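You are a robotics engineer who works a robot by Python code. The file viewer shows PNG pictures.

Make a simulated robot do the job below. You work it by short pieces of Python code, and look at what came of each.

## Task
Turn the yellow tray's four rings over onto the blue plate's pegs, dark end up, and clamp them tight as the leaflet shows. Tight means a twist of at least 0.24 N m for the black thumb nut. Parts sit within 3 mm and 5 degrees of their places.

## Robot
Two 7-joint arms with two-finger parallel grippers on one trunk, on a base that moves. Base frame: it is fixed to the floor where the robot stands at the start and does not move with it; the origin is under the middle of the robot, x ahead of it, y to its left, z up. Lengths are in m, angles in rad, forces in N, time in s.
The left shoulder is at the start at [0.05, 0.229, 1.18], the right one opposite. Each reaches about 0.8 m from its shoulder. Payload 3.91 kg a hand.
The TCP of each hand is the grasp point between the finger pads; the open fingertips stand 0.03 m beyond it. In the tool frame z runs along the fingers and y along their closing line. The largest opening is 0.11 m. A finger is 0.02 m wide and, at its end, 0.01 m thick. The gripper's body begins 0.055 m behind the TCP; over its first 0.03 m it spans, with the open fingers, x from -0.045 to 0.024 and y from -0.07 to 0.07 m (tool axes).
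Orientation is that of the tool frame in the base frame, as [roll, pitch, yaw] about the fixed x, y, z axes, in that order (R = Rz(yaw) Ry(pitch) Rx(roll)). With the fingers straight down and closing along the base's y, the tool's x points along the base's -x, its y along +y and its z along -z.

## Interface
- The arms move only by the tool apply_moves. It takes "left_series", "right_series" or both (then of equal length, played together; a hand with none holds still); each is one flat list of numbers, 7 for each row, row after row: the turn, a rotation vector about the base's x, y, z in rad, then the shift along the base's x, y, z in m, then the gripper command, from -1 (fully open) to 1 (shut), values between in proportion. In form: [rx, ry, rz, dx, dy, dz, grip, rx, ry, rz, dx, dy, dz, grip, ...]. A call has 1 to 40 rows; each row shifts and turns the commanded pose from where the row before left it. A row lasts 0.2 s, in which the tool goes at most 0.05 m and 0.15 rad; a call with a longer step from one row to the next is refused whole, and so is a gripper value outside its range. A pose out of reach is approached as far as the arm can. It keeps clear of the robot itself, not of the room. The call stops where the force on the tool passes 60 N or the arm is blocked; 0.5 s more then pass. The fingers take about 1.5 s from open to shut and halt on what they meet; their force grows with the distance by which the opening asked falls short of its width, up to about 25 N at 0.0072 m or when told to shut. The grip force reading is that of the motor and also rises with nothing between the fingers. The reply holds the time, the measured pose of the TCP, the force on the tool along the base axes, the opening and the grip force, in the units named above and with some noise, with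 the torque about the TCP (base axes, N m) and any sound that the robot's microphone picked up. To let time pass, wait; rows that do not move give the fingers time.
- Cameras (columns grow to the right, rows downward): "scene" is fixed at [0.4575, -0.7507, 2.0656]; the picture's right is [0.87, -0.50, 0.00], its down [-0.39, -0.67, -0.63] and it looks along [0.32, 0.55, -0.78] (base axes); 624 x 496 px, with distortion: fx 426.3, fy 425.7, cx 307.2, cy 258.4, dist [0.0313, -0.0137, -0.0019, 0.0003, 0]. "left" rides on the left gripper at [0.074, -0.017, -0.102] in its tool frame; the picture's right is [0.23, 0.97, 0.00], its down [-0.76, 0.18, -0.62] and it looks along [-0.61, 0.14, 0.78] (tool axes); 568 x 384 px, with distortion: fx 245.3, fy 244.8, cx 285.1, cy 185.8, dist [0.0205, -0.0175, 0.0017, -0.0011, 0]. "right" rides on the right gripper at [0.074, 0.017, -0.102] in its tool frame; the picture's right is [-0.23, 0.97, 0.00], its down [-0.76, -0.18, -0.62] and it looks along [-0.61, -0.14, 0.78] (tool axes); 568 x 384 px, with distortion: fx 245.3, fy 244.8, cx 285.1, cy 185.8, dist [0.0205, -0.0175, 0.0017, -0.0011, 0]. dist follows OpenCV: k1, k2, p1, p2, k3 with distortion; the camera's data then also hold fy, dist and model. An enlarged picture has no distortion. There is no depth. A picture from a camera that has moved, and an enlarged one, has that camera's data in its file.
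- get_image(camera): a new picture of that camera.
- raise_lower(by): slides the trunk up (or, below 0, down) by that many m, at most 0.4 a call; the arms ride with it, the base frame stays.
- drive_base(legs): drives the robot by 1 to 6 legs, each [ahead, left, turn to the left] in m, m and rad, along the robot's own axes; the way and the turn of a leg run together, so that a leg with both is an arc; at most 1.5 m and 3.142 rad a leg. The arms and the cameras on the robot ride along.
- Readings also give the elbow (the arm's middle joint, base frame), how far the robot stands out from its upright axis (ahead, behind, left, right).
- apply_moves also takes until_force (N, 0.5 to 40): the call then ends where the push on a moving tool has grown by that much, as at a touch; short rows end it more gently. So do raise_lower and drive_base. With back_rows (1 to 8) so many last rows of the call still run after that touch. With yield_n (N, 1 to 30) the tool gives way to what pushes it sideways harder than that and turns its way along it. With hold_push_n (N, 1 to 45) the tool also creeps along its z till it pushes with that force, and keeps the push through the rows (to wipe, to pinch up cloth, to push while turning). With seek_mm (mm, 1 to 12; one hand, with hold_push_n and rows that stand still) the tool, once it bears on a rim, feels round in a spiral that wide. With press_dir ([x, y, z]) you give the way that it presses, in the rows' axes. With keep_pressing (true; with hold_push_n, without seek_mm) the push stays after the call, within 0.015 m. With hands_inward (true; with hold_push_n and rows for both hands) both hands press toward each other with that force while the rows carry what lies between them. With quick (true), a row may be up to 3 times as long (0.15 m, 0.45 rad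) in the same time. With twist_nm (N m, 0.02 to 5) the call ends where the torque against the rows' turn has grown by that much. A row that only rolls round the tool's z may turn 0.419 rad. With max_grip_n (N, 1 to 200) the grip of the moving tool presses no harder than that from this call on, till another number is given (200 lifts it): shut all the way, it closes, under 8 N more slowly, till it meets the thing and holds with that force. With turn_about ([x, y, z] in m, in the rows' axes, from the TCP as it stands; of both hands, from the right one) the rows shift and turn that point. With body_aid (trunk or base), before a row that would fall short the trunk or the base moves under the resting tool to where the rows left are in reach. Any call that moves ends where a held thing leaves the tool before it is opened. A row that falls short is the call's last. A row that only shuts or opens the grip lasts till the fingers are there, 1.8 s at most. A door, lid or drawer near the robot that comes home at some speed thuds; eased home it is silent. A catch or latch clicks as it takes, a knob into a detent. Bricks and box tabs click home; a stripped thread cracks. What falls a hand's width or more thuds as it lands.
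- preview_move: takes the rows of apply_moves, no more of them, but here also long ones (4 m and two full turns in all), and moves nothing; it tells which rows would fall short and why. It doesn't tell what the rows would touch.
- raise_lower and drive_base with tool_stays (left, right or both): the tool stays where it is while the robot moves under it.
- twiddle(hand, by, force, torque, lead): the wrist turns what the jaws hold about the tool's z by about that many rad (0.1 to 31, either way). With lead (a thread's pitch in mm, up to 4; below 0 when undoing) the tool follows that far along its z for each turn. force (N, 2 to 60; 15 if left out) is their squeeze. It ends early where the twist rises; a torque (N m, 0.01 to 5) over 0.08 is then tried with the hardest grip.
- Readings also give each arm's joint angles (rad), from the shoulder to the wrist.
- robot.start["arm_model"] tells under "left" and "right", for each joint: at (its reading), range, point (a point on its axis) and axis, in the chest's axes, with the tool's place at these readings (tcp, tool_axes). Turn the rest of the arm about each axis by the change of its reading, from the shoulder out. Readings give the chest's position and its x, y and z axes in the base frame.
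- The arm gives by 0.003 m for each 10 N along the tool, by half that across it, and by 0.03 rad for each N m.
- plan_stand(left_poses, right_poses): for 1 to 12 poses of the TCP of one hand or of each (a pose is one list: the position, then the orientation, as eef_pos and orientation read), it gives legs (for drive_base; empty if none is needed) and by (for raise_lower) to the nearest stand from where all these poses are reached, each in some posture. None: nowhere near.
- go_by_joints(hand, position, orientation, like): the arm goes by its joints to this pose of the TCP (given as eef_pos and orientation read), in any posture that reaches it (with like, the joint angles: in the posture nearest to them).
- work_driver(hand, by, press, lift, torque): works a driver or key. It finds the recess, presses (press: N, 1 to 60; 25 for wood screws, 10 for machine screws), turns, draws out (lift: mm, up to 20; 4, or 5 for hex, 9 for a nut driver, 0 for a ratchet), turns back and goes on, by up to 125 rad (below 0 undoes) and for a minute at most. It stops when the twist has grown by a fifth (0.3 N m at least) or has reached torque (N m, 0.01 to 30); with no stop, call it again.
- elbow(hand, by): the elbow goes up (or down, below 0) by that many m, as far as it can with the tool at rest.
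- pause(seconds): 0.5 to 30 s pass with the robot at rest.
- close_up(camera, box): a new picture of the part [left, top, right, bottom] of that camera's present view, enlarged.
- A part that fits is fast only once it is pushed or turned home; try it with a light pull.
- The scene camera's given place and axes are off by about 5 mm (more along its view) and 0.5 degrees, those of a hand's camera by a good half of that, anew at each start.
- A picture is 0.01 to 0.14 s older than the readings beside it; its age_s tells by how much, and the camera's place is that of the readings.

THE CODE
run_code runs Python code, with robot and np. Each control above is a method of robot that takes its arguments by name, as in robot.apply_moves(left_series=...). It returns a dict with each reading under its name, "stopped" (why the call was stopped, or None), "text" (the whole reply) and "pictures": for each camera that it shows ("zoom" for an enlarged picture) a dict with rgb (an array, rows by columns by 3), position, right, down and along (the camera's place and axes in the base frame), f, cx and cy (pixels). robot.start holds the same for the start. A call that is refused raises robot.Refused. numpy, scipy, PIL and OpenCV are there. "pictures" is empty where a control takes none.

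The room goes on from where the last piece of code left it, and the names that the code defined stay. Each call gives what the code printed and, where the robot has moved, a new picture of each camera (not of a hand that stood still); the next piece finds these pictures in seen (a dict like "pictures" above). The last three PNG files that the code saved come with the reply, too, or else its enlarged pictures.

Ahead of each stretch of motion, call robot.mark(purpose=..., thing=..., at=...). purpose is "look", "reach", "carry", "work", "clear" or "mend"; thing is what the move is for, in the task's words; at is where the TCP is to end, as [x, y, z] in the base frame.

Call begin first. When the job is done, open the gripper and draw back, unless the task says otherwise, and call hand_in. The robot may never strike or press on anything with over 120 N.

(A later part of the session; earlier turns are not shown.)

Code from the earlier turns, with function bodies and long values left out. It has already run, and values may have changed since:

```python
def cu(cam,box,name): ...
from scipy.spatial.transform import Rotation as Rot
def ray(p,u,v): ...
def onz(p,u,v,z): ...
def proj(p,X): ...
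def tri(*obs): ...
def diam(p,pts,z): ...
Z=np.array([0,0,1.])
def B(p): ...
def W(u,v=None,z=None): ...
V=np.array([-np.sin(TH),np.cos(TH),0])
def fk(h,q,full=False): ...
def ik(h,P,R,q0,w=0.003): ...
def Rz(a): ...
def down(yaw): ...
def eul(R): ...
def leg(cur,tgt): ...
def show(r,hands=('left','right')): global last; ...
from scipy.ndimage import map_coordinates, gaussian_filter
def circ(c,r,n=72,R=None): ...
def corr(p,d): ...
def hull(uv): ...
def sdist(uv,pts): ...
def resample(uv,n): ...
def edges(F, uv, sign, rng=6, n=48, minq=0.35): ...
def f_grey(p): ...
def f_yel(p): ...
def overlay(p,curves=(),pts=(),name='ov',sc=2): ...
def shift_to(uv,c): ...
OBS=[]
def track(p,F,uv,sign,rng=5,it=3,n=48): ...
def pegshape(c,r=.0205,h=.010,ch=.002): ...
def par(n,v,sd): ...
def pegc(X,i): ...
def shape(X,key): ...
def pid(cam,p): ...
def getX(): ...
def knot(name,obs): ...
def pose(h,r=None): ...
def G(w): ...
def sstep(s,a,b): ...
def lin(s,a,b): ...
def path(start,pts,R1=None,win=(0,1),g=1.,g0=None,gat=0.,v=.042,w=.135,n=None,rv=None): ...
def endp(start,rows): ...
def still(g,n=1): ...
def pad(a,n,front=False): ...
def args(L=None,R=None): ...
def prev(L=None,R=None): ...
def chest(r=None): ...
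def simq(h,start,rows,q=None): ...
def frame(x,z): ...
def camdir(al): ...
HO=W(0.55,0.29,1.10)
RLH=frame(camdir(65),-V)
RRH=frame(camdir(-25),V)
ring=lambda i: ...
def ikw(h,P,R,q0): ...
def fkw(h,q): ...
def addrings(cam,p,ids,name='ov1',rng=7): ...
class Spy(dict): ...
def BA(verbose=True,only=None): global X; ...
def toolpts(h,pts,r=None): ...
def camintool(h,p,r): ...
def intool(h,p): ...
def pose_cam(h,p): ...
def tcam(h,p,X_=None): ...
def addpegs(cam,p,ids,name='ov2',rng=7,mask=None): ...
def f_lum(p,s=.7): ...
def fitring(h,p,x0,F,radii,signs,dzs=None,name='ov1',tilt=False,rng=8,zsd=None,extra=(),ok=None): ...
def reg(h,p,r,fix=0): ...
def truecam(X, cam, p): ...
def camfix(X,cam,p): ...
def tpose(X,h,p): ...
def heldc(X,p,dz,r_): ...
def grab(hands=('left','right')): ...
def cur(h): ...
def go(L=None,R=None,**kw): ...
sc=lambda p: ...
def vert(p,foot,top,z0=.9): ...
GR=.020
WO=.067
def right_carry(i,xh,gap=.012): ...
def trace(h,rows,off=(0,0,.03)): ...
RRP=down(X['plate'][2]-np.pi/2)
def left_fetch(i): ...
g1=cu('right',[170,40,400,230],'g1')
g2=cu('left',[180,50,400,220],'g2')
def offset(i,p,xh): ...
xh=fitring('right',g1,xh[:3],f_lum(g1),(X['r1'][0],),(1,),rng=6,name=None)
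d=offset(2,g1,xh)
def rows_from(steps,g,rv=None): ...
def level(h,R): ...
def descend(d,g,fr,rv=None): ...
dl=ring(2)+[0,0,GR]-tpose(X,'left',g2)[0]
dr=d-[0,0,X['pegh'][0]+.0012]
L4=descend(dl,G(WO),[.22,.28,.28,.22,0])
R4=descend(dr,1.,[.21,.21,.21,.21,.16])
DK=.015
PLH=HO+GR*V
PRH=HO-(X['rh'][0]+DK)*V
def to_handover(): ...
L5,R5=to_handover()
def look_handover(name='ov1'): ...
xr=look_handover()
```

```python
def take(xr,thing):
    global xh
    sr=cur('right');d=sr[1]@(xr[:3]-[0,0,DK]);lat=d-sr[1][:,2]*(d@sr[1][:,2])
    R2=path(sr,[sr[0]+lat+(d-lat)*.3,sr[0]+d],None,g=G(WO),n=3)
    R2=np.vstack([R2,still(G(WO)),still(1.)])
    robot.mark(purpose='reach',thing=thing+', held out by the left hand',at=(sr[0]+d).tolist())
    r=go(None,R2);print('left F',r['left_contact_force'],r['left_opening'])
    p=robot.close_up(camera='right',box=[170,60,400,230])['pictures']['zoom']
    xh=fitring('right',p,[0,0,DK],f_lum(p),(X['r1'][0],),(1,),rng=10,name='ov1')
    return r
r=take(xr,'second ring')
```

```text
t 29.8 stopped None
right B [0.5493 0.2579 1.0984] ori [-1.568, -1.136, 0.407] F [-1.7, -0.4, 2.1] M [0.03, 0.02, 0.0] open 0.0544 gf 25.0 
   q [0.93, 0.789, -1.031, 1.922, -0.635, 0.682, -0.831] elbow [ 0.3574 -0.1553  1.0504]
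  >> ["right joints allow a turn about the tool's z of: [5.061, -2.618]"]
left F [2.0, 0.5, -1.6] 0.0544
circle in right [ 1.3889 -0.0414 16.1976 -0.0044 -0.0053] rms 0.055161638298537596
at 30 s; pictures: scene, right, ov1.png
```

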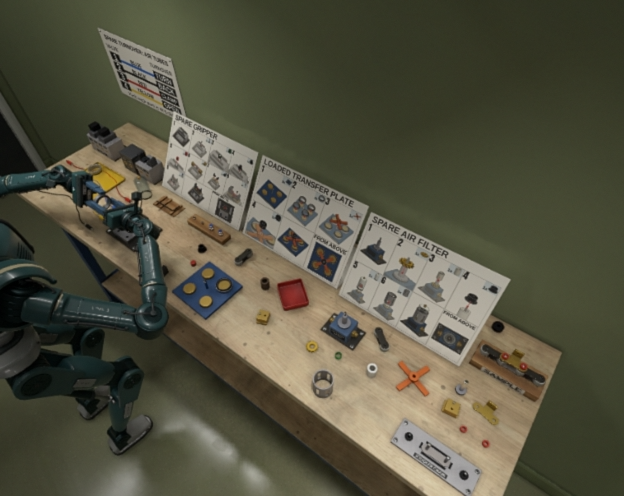

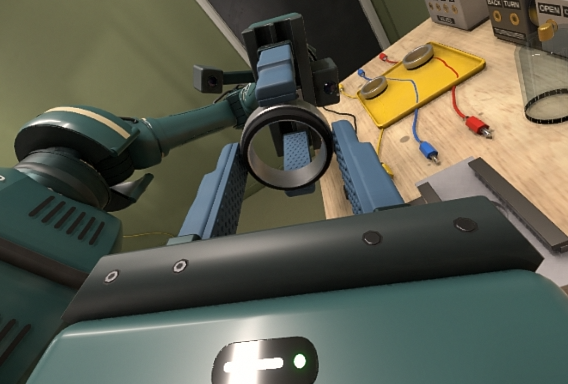

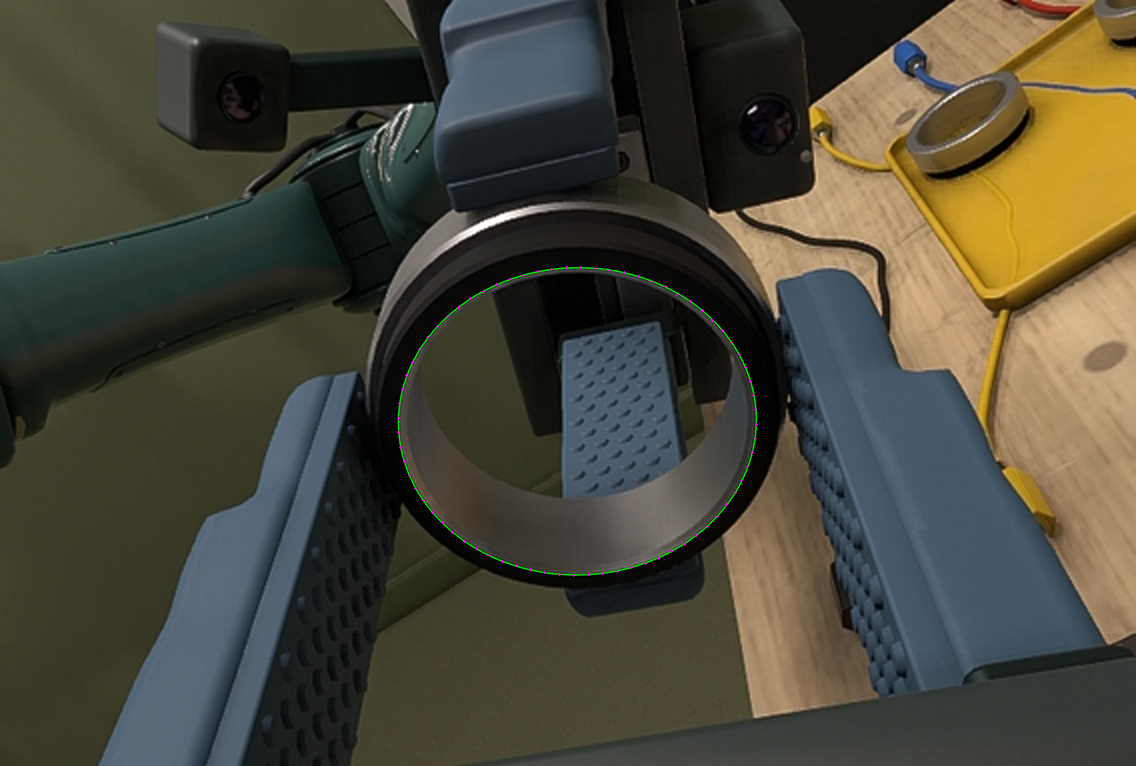

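```python
def part(ri,pi,thing):
    L3,tl=left_fetch(ri);R3,tr=right_carry(pi,xh)
    t=robot.preview_move(**args(L3,R3))['text'];print(t)
    if 'every row' not in t: return
    robot.mark(purpose='carry',thing=thing,at=(tr-[0,0,.022]).tolist())
    r=go(L3,R3);print(B(tl),B(tr))
def look_peg(i,others=()):
    global xh,g1
    g1=robot.close_up(camera='right',box=[170,40,400,230])['pictures']['zoom'];q=tcam('right',g1)
    xh=fitring('right',g1,xh[:3],f_lum(g1),(X['r1'][0],),(1,),rng=6,name=None)
    inner=proj(q,circ(xh[:3]+[0,0,.016],.0212,90));top=proj(q,circ(xh[:3],.0212,90))
    F=f_yel(g1);uv=proj(camfix(X,'right',g1),shape(X,('peg',i)));E=edges(F,uv,1,9,120);E=E[(sdist(inner,E)<-3)&(sdist(top,E)<-3)];OBS.append(('right',g1,('peg',i),E))
    if others:
        p=robot.close_up(camera='right',box=[0,0,568,250])['pictures']['zoom'];addpegs('right',p,others,name=None,rng=6)
    BA(only=('plate','pegz'))
    d=offset(i,g1,xh);pc=camfix(X,'right',g1);q=tcam('right',g1)
    overlay(g1,[resample(proj(pc,shape(X,('peg',j))),90)[0] for j in(i,*others)]+[proj(q,circ(xh[:3]+[0,0,dz],r_,90)) for dz,r_ in((0,X['r1'][0]),(.0165,.0212))],[E],'ov1')
    return d
def look_ring(i):
    p=robot.close_up(camera='left',box=[180,50,400,220])['pictures']['zoom'];P,R=cur('left')
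    x=fitring('left',p,R.T@(ring(i)-P),f_grey(p),(X['ro'][0],X['ri'][0]),(1,-1),name='ov2',rng=10,zsd=.0002)
    print('ring - left tool: seen',B(R@x[:3])*1000,'map',B(ring(i)-P)*1000);return R@x[:3]
part(0,1,'second ring')
d=look_peg(1,(0,));dl=look_ring(0)
```

```text
every row is in reach
t 34.1 stopped None
left B [0.6409 0.6925 0.9649] ori [3.138, -0.004, -1.951] F [0.2, -0.5, 0.5] M [0.02, 0.02, 0.01] open 0.0672 gf 0.0 
   q [1.19, 1.14, -1.14, 1.501, -1.728, 1.648, -1.977] elbow [0.3562 0.7867 1.1361]
right B [ 0.537  -0.1537  0.9692] ori [3.138, -0.002, 1.916] F [0.2, -0.1, -0.5] M [0.01, 0.0, 0.02] open 0.0544 gf 24.8 
   q [1.206, 1.328, -1.21, 1.754, -1.655, 1.588, -1.157] elbow [ 0.2508 -0.2394  1.1561]
  >> ["left joints allow a turn about the tool's z of: [1.047, -4.887]", "right joints allow a turn about the tool's z of: [4.014, -1.745]"]
[0.6424 0.6928 0.9634] [ 0.5374 -0.1522  0.9693]
circle in right [ 1.2348 -0.0582 16.5475  0.0009 -0.0025] rms 0.06200925281507352
plate [0.577  0.1241 0.3429] +- [0.0004 0.0003 0.001 ]
pegz [0.9246] +- [0.0006]
rms [0.3 0.2 0.3 0.2 0.3 0.2 0.3 0.2 0.3 0.2 0.4 0.2 0.4 0.4 0.5 0.3 0.4 0.4 0.4 0.2 0.2 0.2 0.3 0.2 0.4 0.3 0.2 0.2 0.2 0.2 0.3 0.2 0.3 0.3 0.3 0.3 0.4
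 0.3 0.2 0.3 0.3 0.3 0.3 0.3 0.2 0.6 0.4 0.4 0.2 0.7 0.3 0.3 0.4 0.2 0.6 0.5 0.4 0.2 0.1 0.1 0.  0.1 0.1 0.5 0.7 0.2 0.7 0.2 0.4 0.7 0.2 0.3 0.3 0.3
 0.2]
peg minus ring bottom (bench axes, mm) [ -0.4748   1.277  -12.5909] tilt [ 0.0019  0.0001 -1.    ] fit pose - cur [0.3327 0.3688 1.2337]
circle in left [-0.2132 -0.6831 42.0147  0.0295 -0.0158] rms 0.5086160516739255
ring - left tool: seen [  0.381   -0.3493 -42.0177] map [  1.329    0.6523 -43.2388]
at 34 s; pictures: scene, right, left, ov1.png, ov2.png
```

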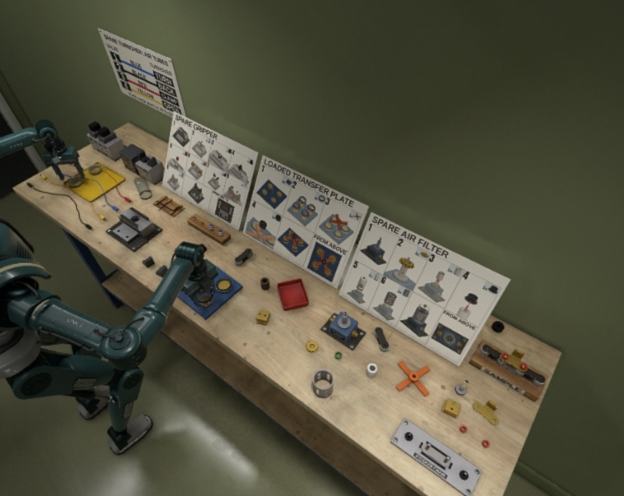

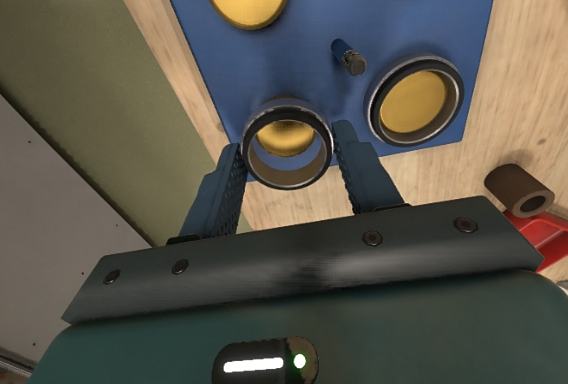

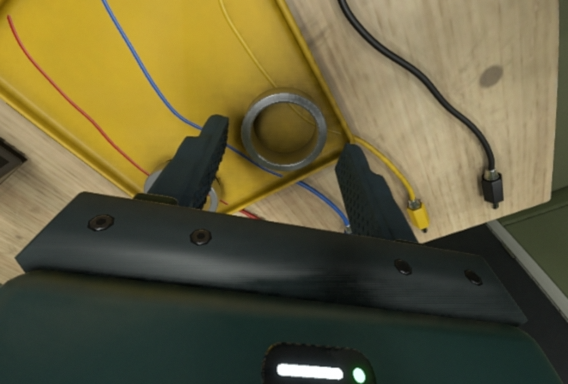

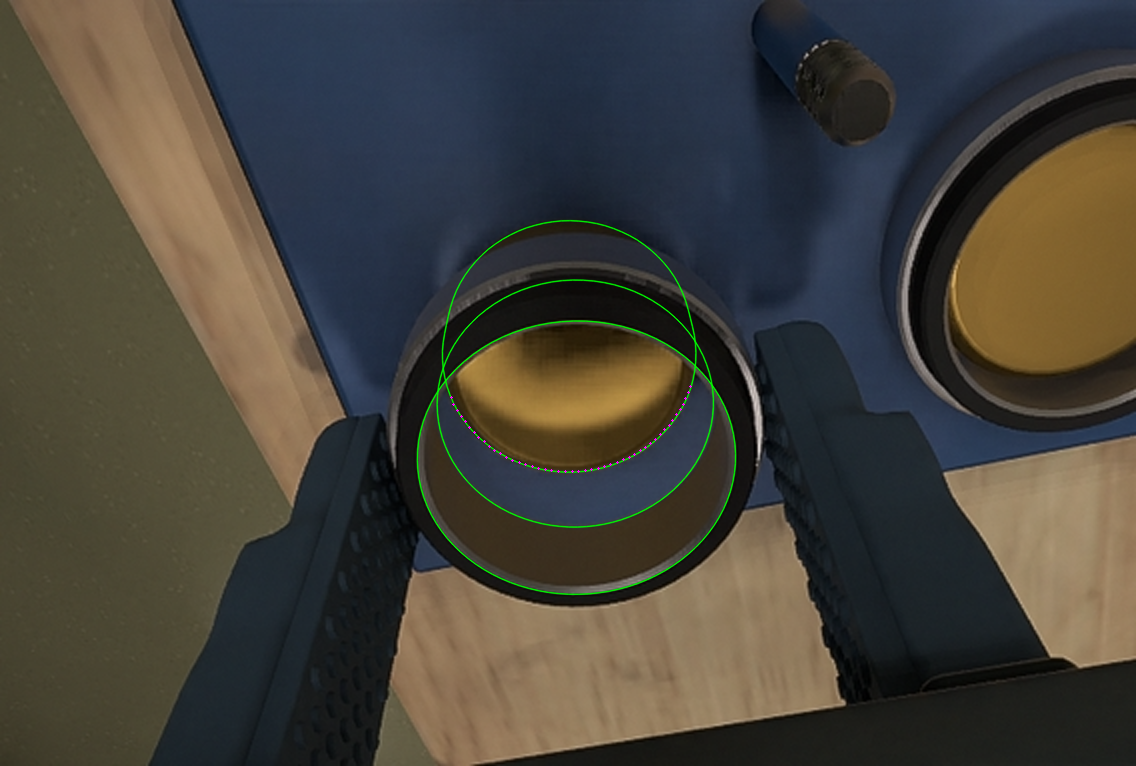

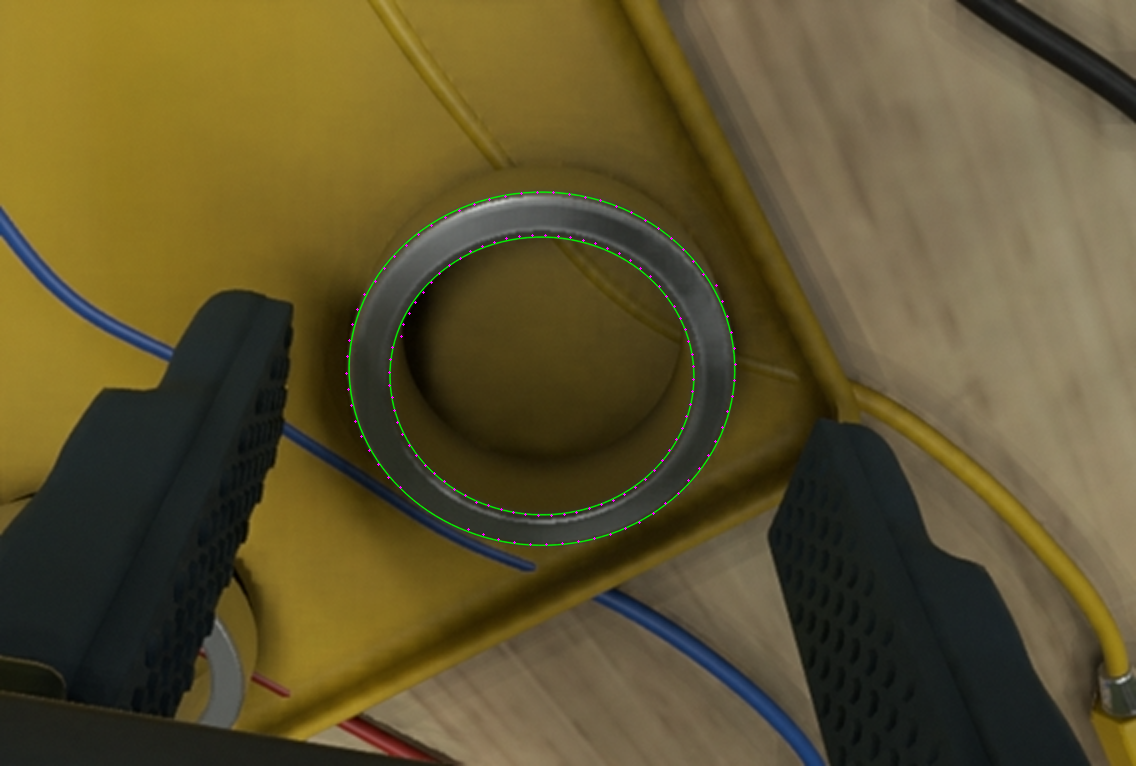

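```python
def lower(d,dl,wl=.063):
    dr=d-[0,0,X['pegh'][0]+.0012]
    R4=descend(dr,1.,[.21,.21,.21,.21,.16])
    L4=None if dl is None else descend(dl+[0,0,GR],G(wl),[.22,.28,.28,.22,0])
    r=go(L4,R4,until_force=6)
    print('ring bottom z',cur('right')[0][2]-xh[2]-X['rh'][0],'plate top',X['pegz'][0]-X['pegh'][0])
    return r
r=lower(d,dl)
h1=cu('right',[170,40,400,230],'h1')
```

```text
t 35.9 stopped stopped in row 5 (right hand): the force on the tool changed by as much as was asked; the commanded pose now lies on the row's line, as far along as the tool got
left B [0.6426 0.6907 0.9416] ori [3.138, -0.004, -1.949] F [0.1, -0.5, -0.1] M [0.0, 0.01, -0.02] open 0.0633 gf 0.0 
   q [1.152, 1.131, -1.154, 1.496, -1.744, 1.597, -1.974] elbow [0.3578 0.7814 1.1266]
right B [ 0.5391 -0.151   0.9524] ori [3.14, -0.001, 1.914] F [0.5, -1.6, -1.3] M [-0.06, 0.02, 0.01] open 0.0544 gf 24.7 
   q [1.169, 1.323, -1.223, 1.756, -1.674, 1.543, -1.15] elbow [ 0.2487 -0.2386  1.1489]
  >> ["left joints allow a turn about the tool's z of: [1.047, -4.887]", "right joints allow a turn about the tool's z of: [4.014, -1.745]", "stopped in row 5 (right hand): the force on the tool changed by as much as was asked; the commanded pose now lies on the row's line, as far along as the tool got"]
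ring bottom z 0.9191068711891927 plate top 0.9150165964653305
at 36 s; pictures: scene, right, left, h1.png
```

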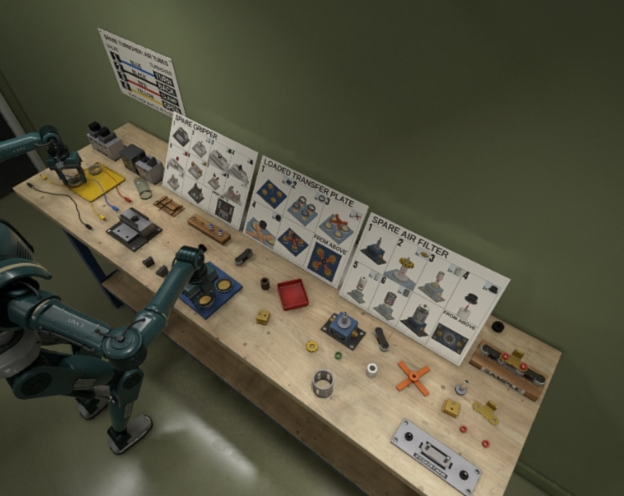

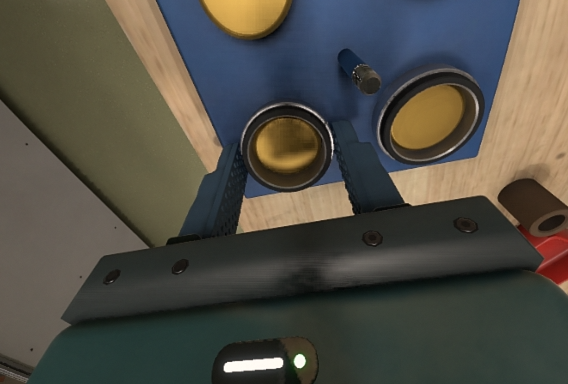

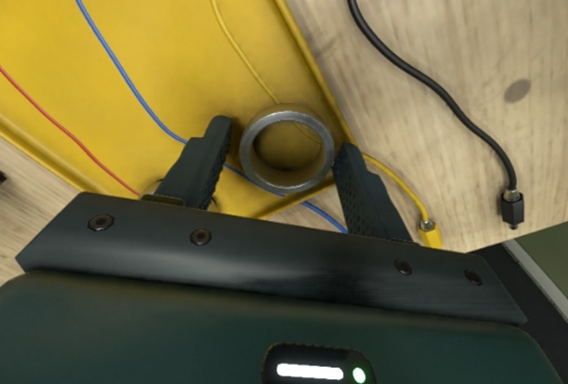

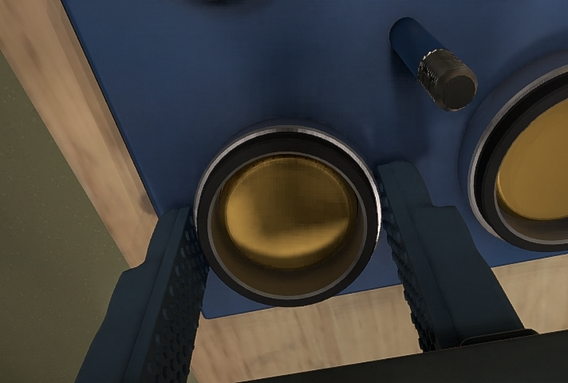

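```python
xt=fitring('right',h1,xh[:3]+[0.001,0,0],f_lum(h1),(X['r1'][0],),(1,),rng=10,name=None,tilt=True)
xt=fitring('right',h1,xt[:3],f_lum(h1),(X['r1'][0],),(1,),rng=10,name='ov1',tilt=True)
p=robot.close_up(camera='right',box=[0,0,568,250])['pictures']['zoom'];addpegs('right',p,[0],name=None,rng=6);BA(only=('plate',))
P,R=tpose(X,'right',h1);Rr=R@Rot.from_rotvec([xt[3],xt[4],0]).as_matrix()
print('axis',B(Rr[:,2]),'top centre - peg',B(P+R@xt[:3]-pegc(X,1))*1000,'bottom centre - peg',B(P+R@xt[:3]+Rr[:,2]*X['rh'][0]-pegc(X,1))*1000,'tcp-peg',B(P-pegc(X,1))*1000)
i1=cu('scene',[185,275,235,315],'i1')
```

```text
circle in right [   2.7842   -0.0452   16.2056    1.7169 -140.3126] rms 0.038756678210122075
circle in right [   2.7842   -0.0452   16.2057    1.7165 -140.3181] rms 0.03874709925930553
plate [0.5771 0.1241 0.3429] +- [0.0004 0.0003 0.001 ]
rms [0.3 0.2 0.3 0.2 0.3 0.2 0.3 0.2 0.3 0.2 0.4 0.2 0.4 0.4 0.5 0.3 0.4 0.4 0.4 0.2 0.2 0.2 0.3 0.2 0.4 0.3 0.2 0.2 0.2 0.2 0.3 0.2 0.3 0.3 0.3 0.4 0.4
 0.3 0.2 0.3 0.3 0.4 0.3 0.3 0.2 0.6 0.4 0.4 0.2 0.7 0.3 0.3 0.4 0.2 0.6 0.4 0.5 0.4 0.2 0.1 0.1 0.1 0.1 0.1 0.5 0.7 0.2 0.8 0.3 0.3 0.7 0.1 0.3 0.2
 0.2 0.1]
axis [-0.0067 -0.1391 -0.9903] top centre - peg [ 0.461   2.9645 12.6458] bottom centre - peg [ 0.3468  0.5931 -4.2379] tcp-peg [ 0.281   0.1759 28.8498]
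at 36 s; pictures: ov1.png, i1.png
```

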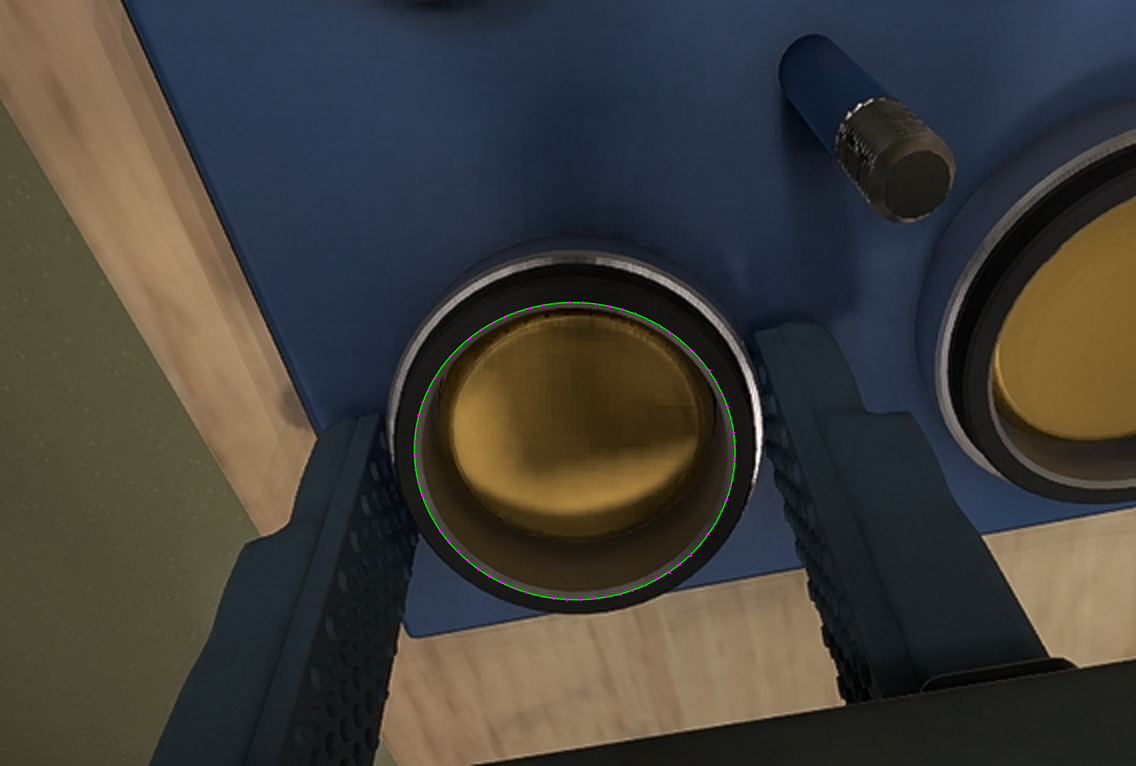

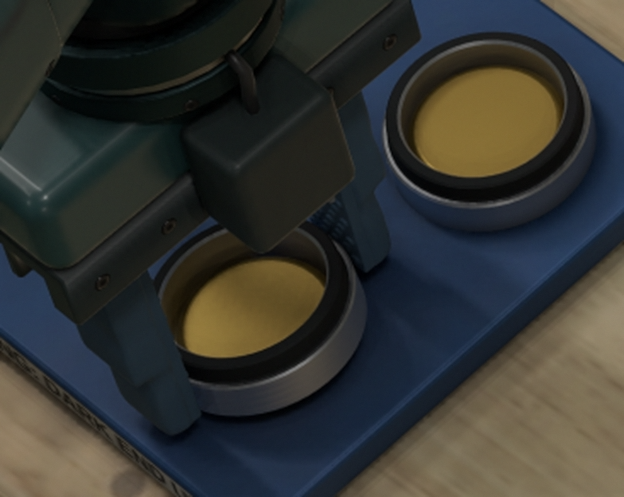

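```python
robot.mark(purpose='mend',thing='second ring',at=(cur('right')[0]+W(-.0003,-.0016,-.0055)).tolist())
R6=rows_from([W(-.0003,-.0016,-.0005),W(0,0,-.002),W(0,0,-.002),W(0,0,-.0015),W(0,0,-.001)],1.)
r=go(None,R6,until_force=9)
def seat(i):
    p=robot.close_up(camera='right',box=[170,40,400,230])['pictures']['zoom']
    x=fitring('right',p,xh[:3],f_lum(p),(X['r1'][0],),(1,),rng=10,name=None,tilt=True)
    x=fitring('right',p,x[:3],f_lum(p),(X['r1'][0],),(1,),rng=10,name='ov1',tilt=True)
    P,R=cur('right');Rr=R@Rot.from_rotvec([x[3],x[4],0]).as_matrix()
    print('axis',B(Rr[:,2]),'top centre',B(P+R@x[:3]),'- peg',B(P+R@x[:3]-pegc(X,i))*1000)
seat(1)
```

```text
t 37.1 stopped None
right B [ 0.5386 -0.1529  0.9489] ori [3.14, -0.004, 1.914] F [0.8, 0.0, 3.5] M [-0.02, 0.11, 0.02] open 0.0544 gf 25.3 
   q [1.161, 1.321, -1.227, 1.749, -1.676, 1.531, -1.155] elbow [ 0.2537 -0.237   1.1504]
  >> ["right joints allow a turn about the tool's z of: [4.014, -1.745]"]
circle in right [ 1.3249 -0.0242 15.9703  1.9719 -5.089 ] rms 0.050889641867632764
circle in right [ 1.325  -0.0241 15.97    1.9815 -5.0798] rms 0.0507980877992302
axis [-0.0002 -0.0023 -1.    ] top centre [ 0.5384 -0.1512  0.933 ] - peg [ 1.4612 -0.51    8.3854]
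at 37 s; pictures: scene, right, ov1.png
```

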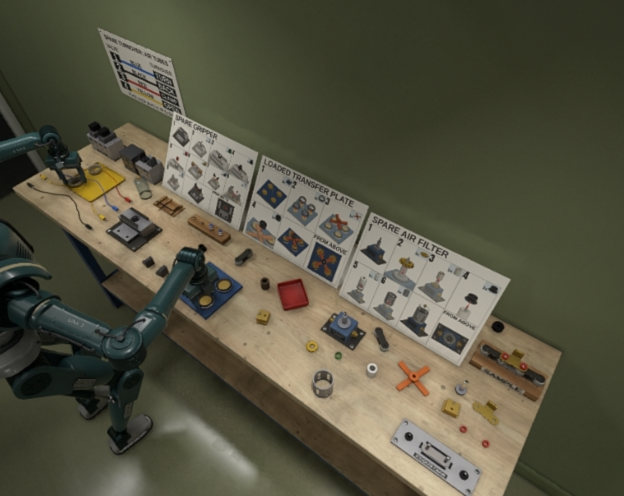

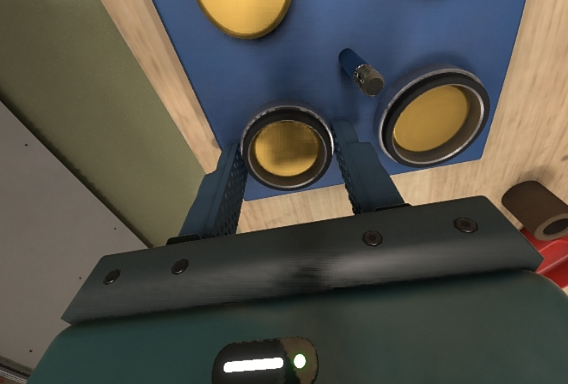

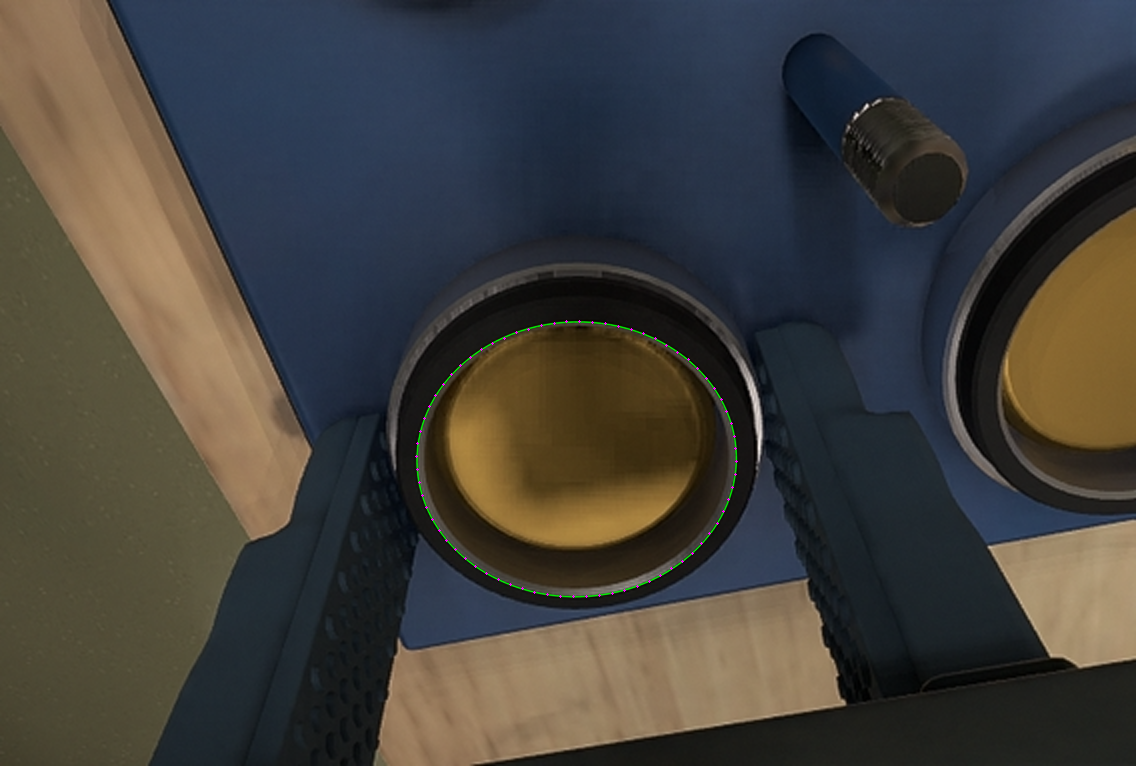

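```python
def meet(thing):
    L5,R5=to_handover();t=robot.preview_move(**args(L5,R5))['text'];print(t)
    assert 'every row' in t
    robot.mark(purpose='carry',thing=thing,at=PLH.tolist())
    return go(L5,R5)
r=meet('third ring');xr=look_handover()
i1=cu('scene',[165,255,250,322],'i1')
```

```text
every row is in reach
t 41.8 stopped None
left B [0.5502 0.3087 1.0996] ori [-1.575, -0.432, -2.735] F [0.3, 0.3, -0.8] M [-0.03, 0.0, -0.02] open 0.0541 gf 25.2 
   q [0.771, 0.859, -0.874, 2.025, -0.778, 0.621, -2.293] elbow [0.3739 0.7386 1.0385]
right B [0.548  0.2275 1.0961] ori [-1.578, -1.13, 0.413] F [0.3, -0.9, 0.5] M [-0.01, 0.0, 0.02] open 0.0672 gf 0.0 
   q [0.89, 0.866, -0.998, 1.92, -0.567, 0.747, -0.892] elbow [ 0.3364 -0.1725  1.058 ]
  >> ["left joints allow a turn about the tool's z of: [1.047, -6.283]", "right joints allow a turn about the tool's z of: [5.061, -2.443]"]
predicted [ 4.5605 -0.1193 44.2637]
circle in right [ 4.5565  2.6995 43.4853  0.0091 -0.0046] rms 0.08550140965866149
at 42 s; pictures: scene, right, left, hv.png, ov1.png, i1.png
```

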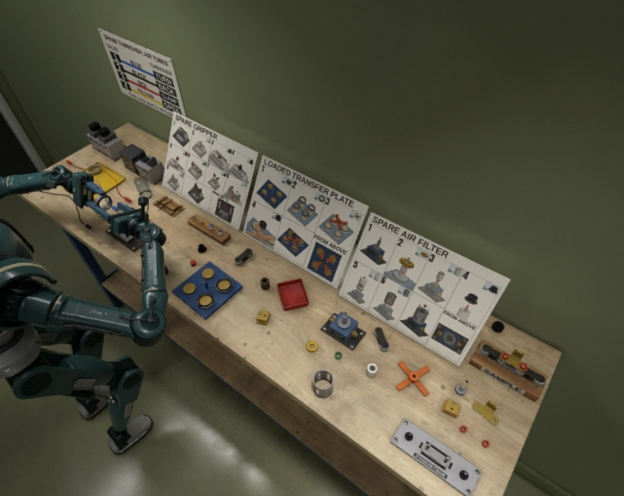

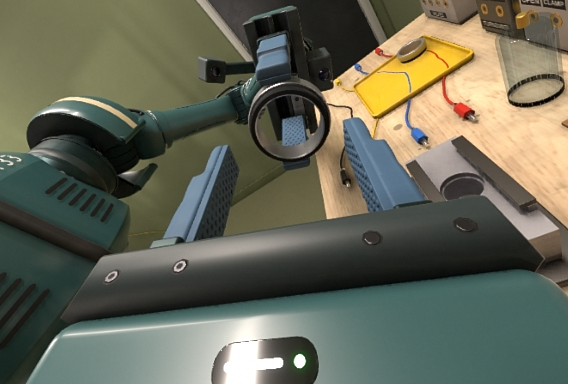

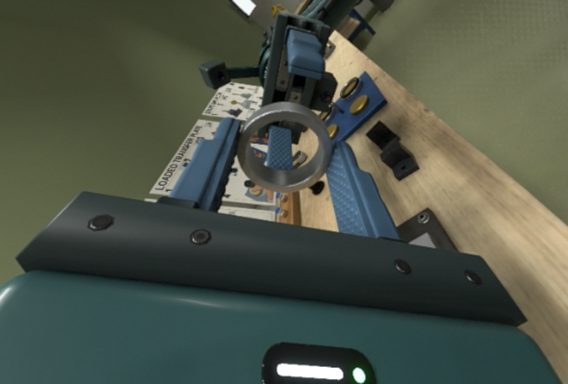

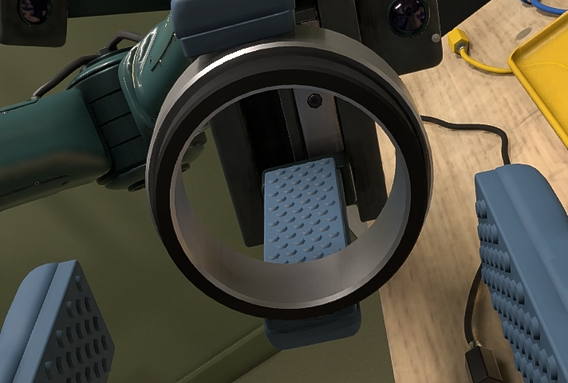

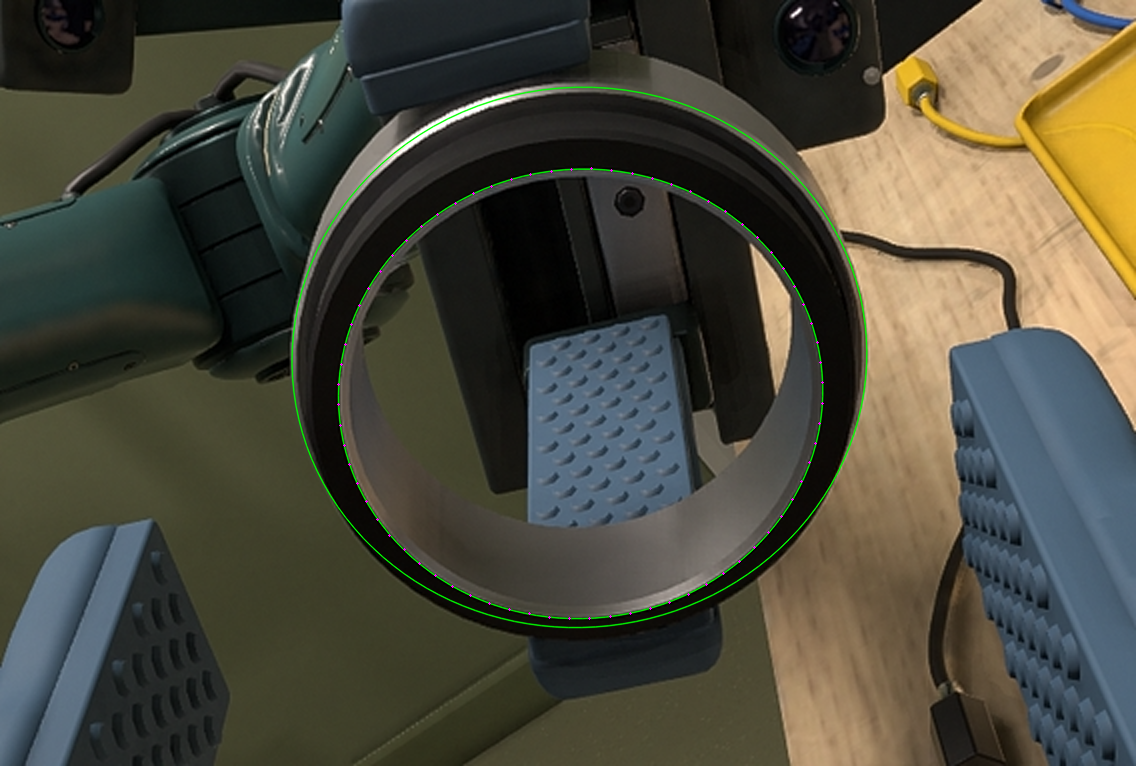

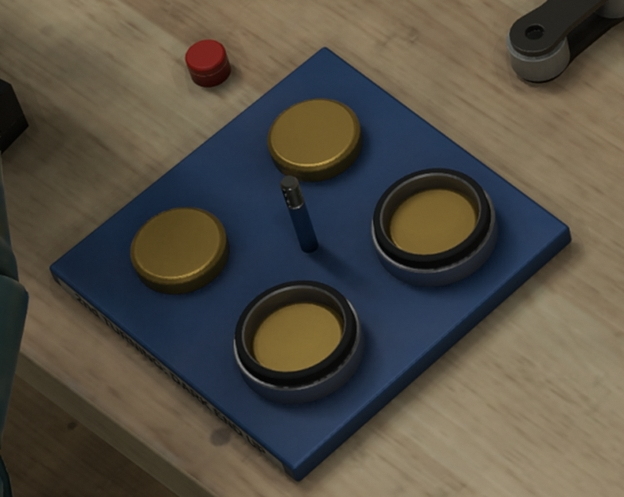

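```python
DK=.014;PRH=HO-(X['rh'][0]+DK)*V
r=take(xr,'third ring')
```

```text
t 43.8 stopped None
right B [0.5526 0.2567 1.1002] ori [-1.565, -1.134, 0.405] F [-0.8, 0.9, 0.8] M [0.02, -0.02, 0.0] open 0.0539 gf 24.3 
   q [0.932, 0.787, -1.04, 1.904, -0.62, 0.689, -0.853] elbow [ 0.3564 -0.157   1.0531]
  >> ["right joints allow a turn about the tool's z of: [5.061, -2.618]"]
left F [1.5, 0.2, -1.6] 0.0541
circle in right [-0.4888 -0.0349 14.7641  0.0065 -0.0079] rms 0.06524249975740304
at 44 s; pictures: scene, right, ov1.png
```

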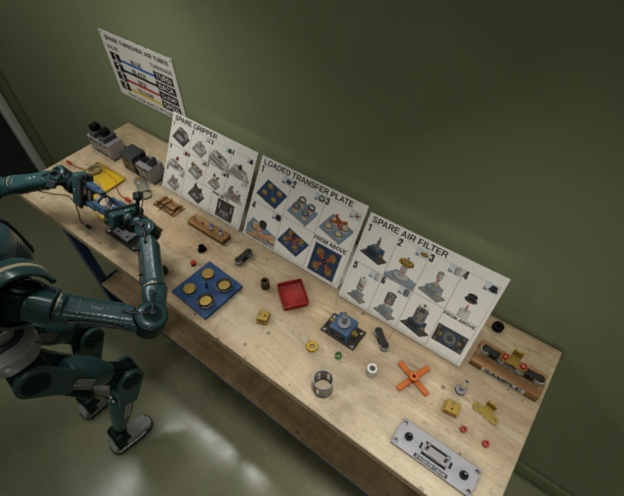

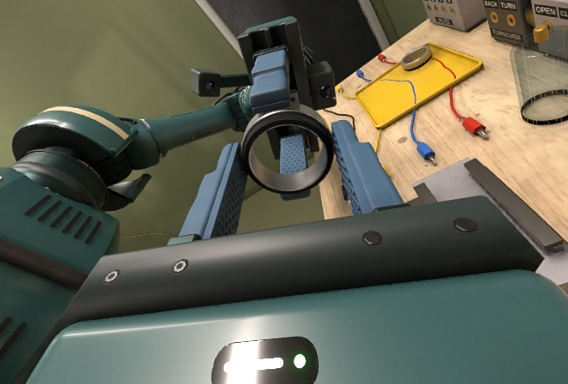

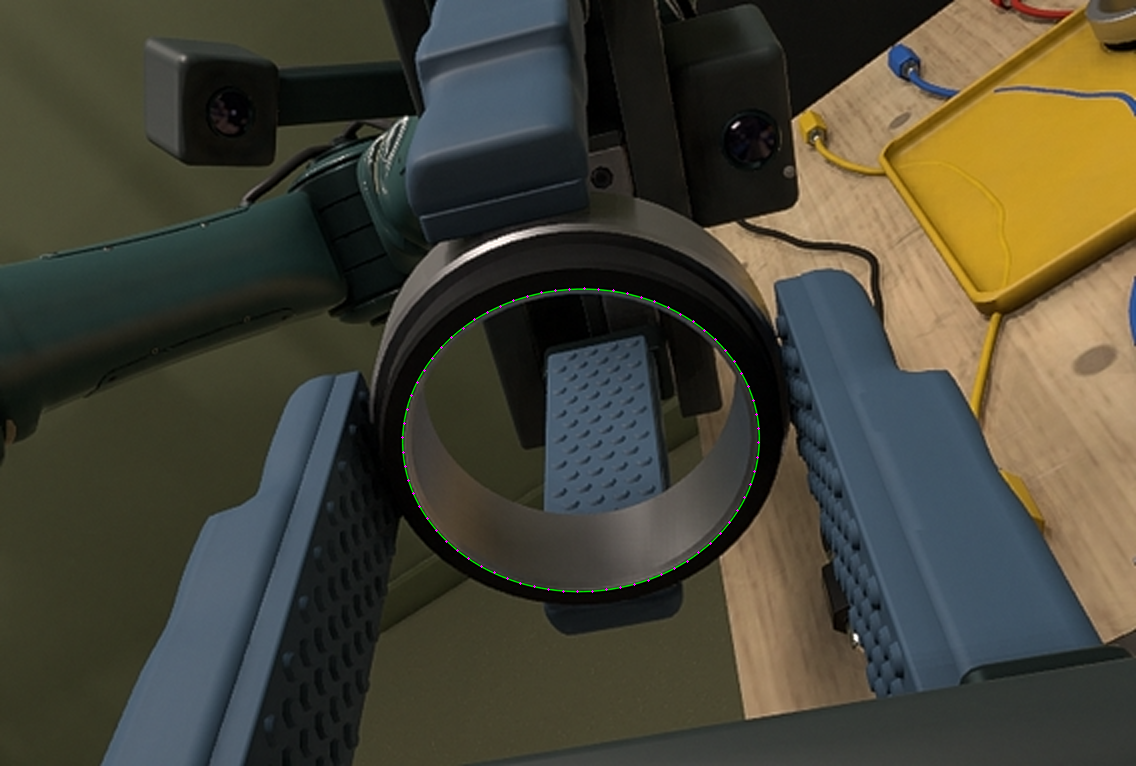

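```python
def right_carry(i,xh,gap=.006):
    sr=cur('right');P=sr[0];tg=pegc(X,i)+[0,0,gap+xh[2]+X['rh'][0]]-RRP@np.array([xh[0],xh[1],0]);t2=tg+[0,0,.014]
    a=path(sr,[P-.08*V,W(.57,.06,1.11),t2+[0,0,.13],t2+[0,0,.055],t2],RRP,win=(.08,.78),g=1.,v=.045,w=.14)
    return np.vstack([still(1.),a,rows_from([-Z*.008,-Z*.004,-Z*.002],1.)]),tg
R3,tr=right_carry(3,xh);trace('right',R3)
part(3,3,'third ring')
d=look_peg(3,());dl=look_ring(3)
```

```text
0 [0.5523 0.2866 1.1002] [-0.  1.  0.] 0.0 0.0
1 [0.5525 0.2652 1.1003] [-0.  1.  0.] 0.021 0.0
2 [0.5535 0.2306 1.0991] [-0.02  1.   -0.06] 0.035 0.065
3 [0.5552 0.2006 1.0965] [-0.04  0.98 -0.18] 0.03 0.125
4 [0.5575 0.1747 1.094 ] [-0.05  0.95 -0.3 ] 0.025 0.129
5 [0.5604 0.151  1.0915] [-0.07  0.9  -0.42] 0.023 0.131
6 [0.5639 0.1282 1.0892] [-0.07  0.84 -0.54] 0.021 0.131
7 [0.5679 0.1059 1.0871] [-0.08  0.76 -0.64] 0.02 0.132
8 [0.5727 0.0836 1.0851] [-0.08  0.68 -0.73] 0.02 0.132
9 [0.5781 0.061  1.0831] [-0.08  0.58 -0.81] 0.02 0.132
10 [0.5843 0.0377 1.0809] [-0.07  0.47 -0.88] 0.021 0.132
11 [0.5914 0.0132 1.0782] [-0.05  0.35 -0.94] 0.022 0.131
12 [ 0.5997 -0.0128  1.0738] [-0.04  0.23 -0.97] 0.024 0.13
13 [ 0.6093 -0.041   1.0644] [-0.02  0.11 -0.99] 0.028 0.127
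14 [ 0.6183 -0.0661  1.0396] [ 0.  0. -1.] 0.034 0.11
15 [ 0.6214 -0.0744  0.9978] [ 0.  0. -1.] 0.043 0.0
16 [ 0.6218 -0.0753  0.9635] [ 0.  0. -1.] 0.034 0.0
17 [ 0.6218 -0.0753  0.9464] [ 0.  0. -1.] 0.017 0.0
18 [ 0.6218 -0.0753  0.9384] [ 0.  0. -1.] 0.008 0.0
19 [ 0.6218 -0.0753  0.9344] [ 0.  0. -1.] 0.004 0.0
20 [ 0.6218 -0.0753  0.9324] [ 0.  0. -1.] 0.002 0.0
every row is in reach
t 48.7 stopped None
left B [0.7348 0.6961 0.9638] ori [-3.139, -0.009, -1.947] F [-0.3, 0.5, 0.4] M [0.01, -0.03, 0.03] open 0.0673 gf 0.0 
   q [1.339, 0.817, -1.201, 0.937, -1.81, 1.637, -2.213] elbow [0.4358 0.7209 1.1404]
right B [ 0.623  -0.0759  0.9622] ori [3.134, 0.002, 1.913] F [1.0, 0.9, -1.6] M [0.0, 0.0, -0.03] open 0.0539 gf 25.2 
   q [1.353, 0.99, -1.365, 1.536, -1.696, 1.583, -1.03] elbow [ 0.3437 -0.1982  1.1488]
  >> ["left joints allow a turn about the tool's z of: [0.698, -5.236]", "right joints allow a turn about the tool's z of: [4.014, -1.92]"]
[0.7371 0.6957 0.9639] [ 0.6218 -0.0753  0.9624]
circle in right [-0.7123 -0.0365 15.1454  0.0154  0.0012] rms 0.11271817564654185
plate [0.5771 0.1241 0.3429] +- [0.0003 0.0003 0.001 ]
pegz [0.9246] +- [0.0006]
rms [0.3 0.2 0.3 0.2 0.3 0.2 0.3 0.2 0.3 0.2 0.4 0.2 0.4 0.4 0.5 0.3 0.4 0.4 0.4 0.2 0.2 0.2 0.3 0.2 0.4 0.3 0.2 0.2 0.2 0.2 0.3 0.2 0.3 0.3 0.3 0.4 0.4
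 0.3 0.2 0.3 0.3 0.4 0.3 0.3 0.2 0.6 0.4 0.4 0.2 0.7 0.3 0.3 0.4 0.2 0.6 0.4 0.3 0.5 0.4 0.2 0.1 0.1 0.  0.1 0.1 0.5 0.7 0.2 0.8 0.3 0.3 0.7 0.1 0.3
 0.2 0.2 0.1]
peg minus ring bottom (bench axes, mm) [-0.5799  1.325  -5.782 ] tilt [ 0.0085 -0.0023 -1.    ] fit pose - cur [-0.5918 -0.2668  0.2674]
circle in left [-0.2676 -1.5211 42.9533 -0.0007 -0.0103] rms 0.5025614782026706
ring - left tool: seen [  1.1281  -1.2337 -42.9485] map [  1.9143  -0.4415 -42.306 ]
at 49 s; pictures: scene, right, left, ov1.png, ov2.png
```

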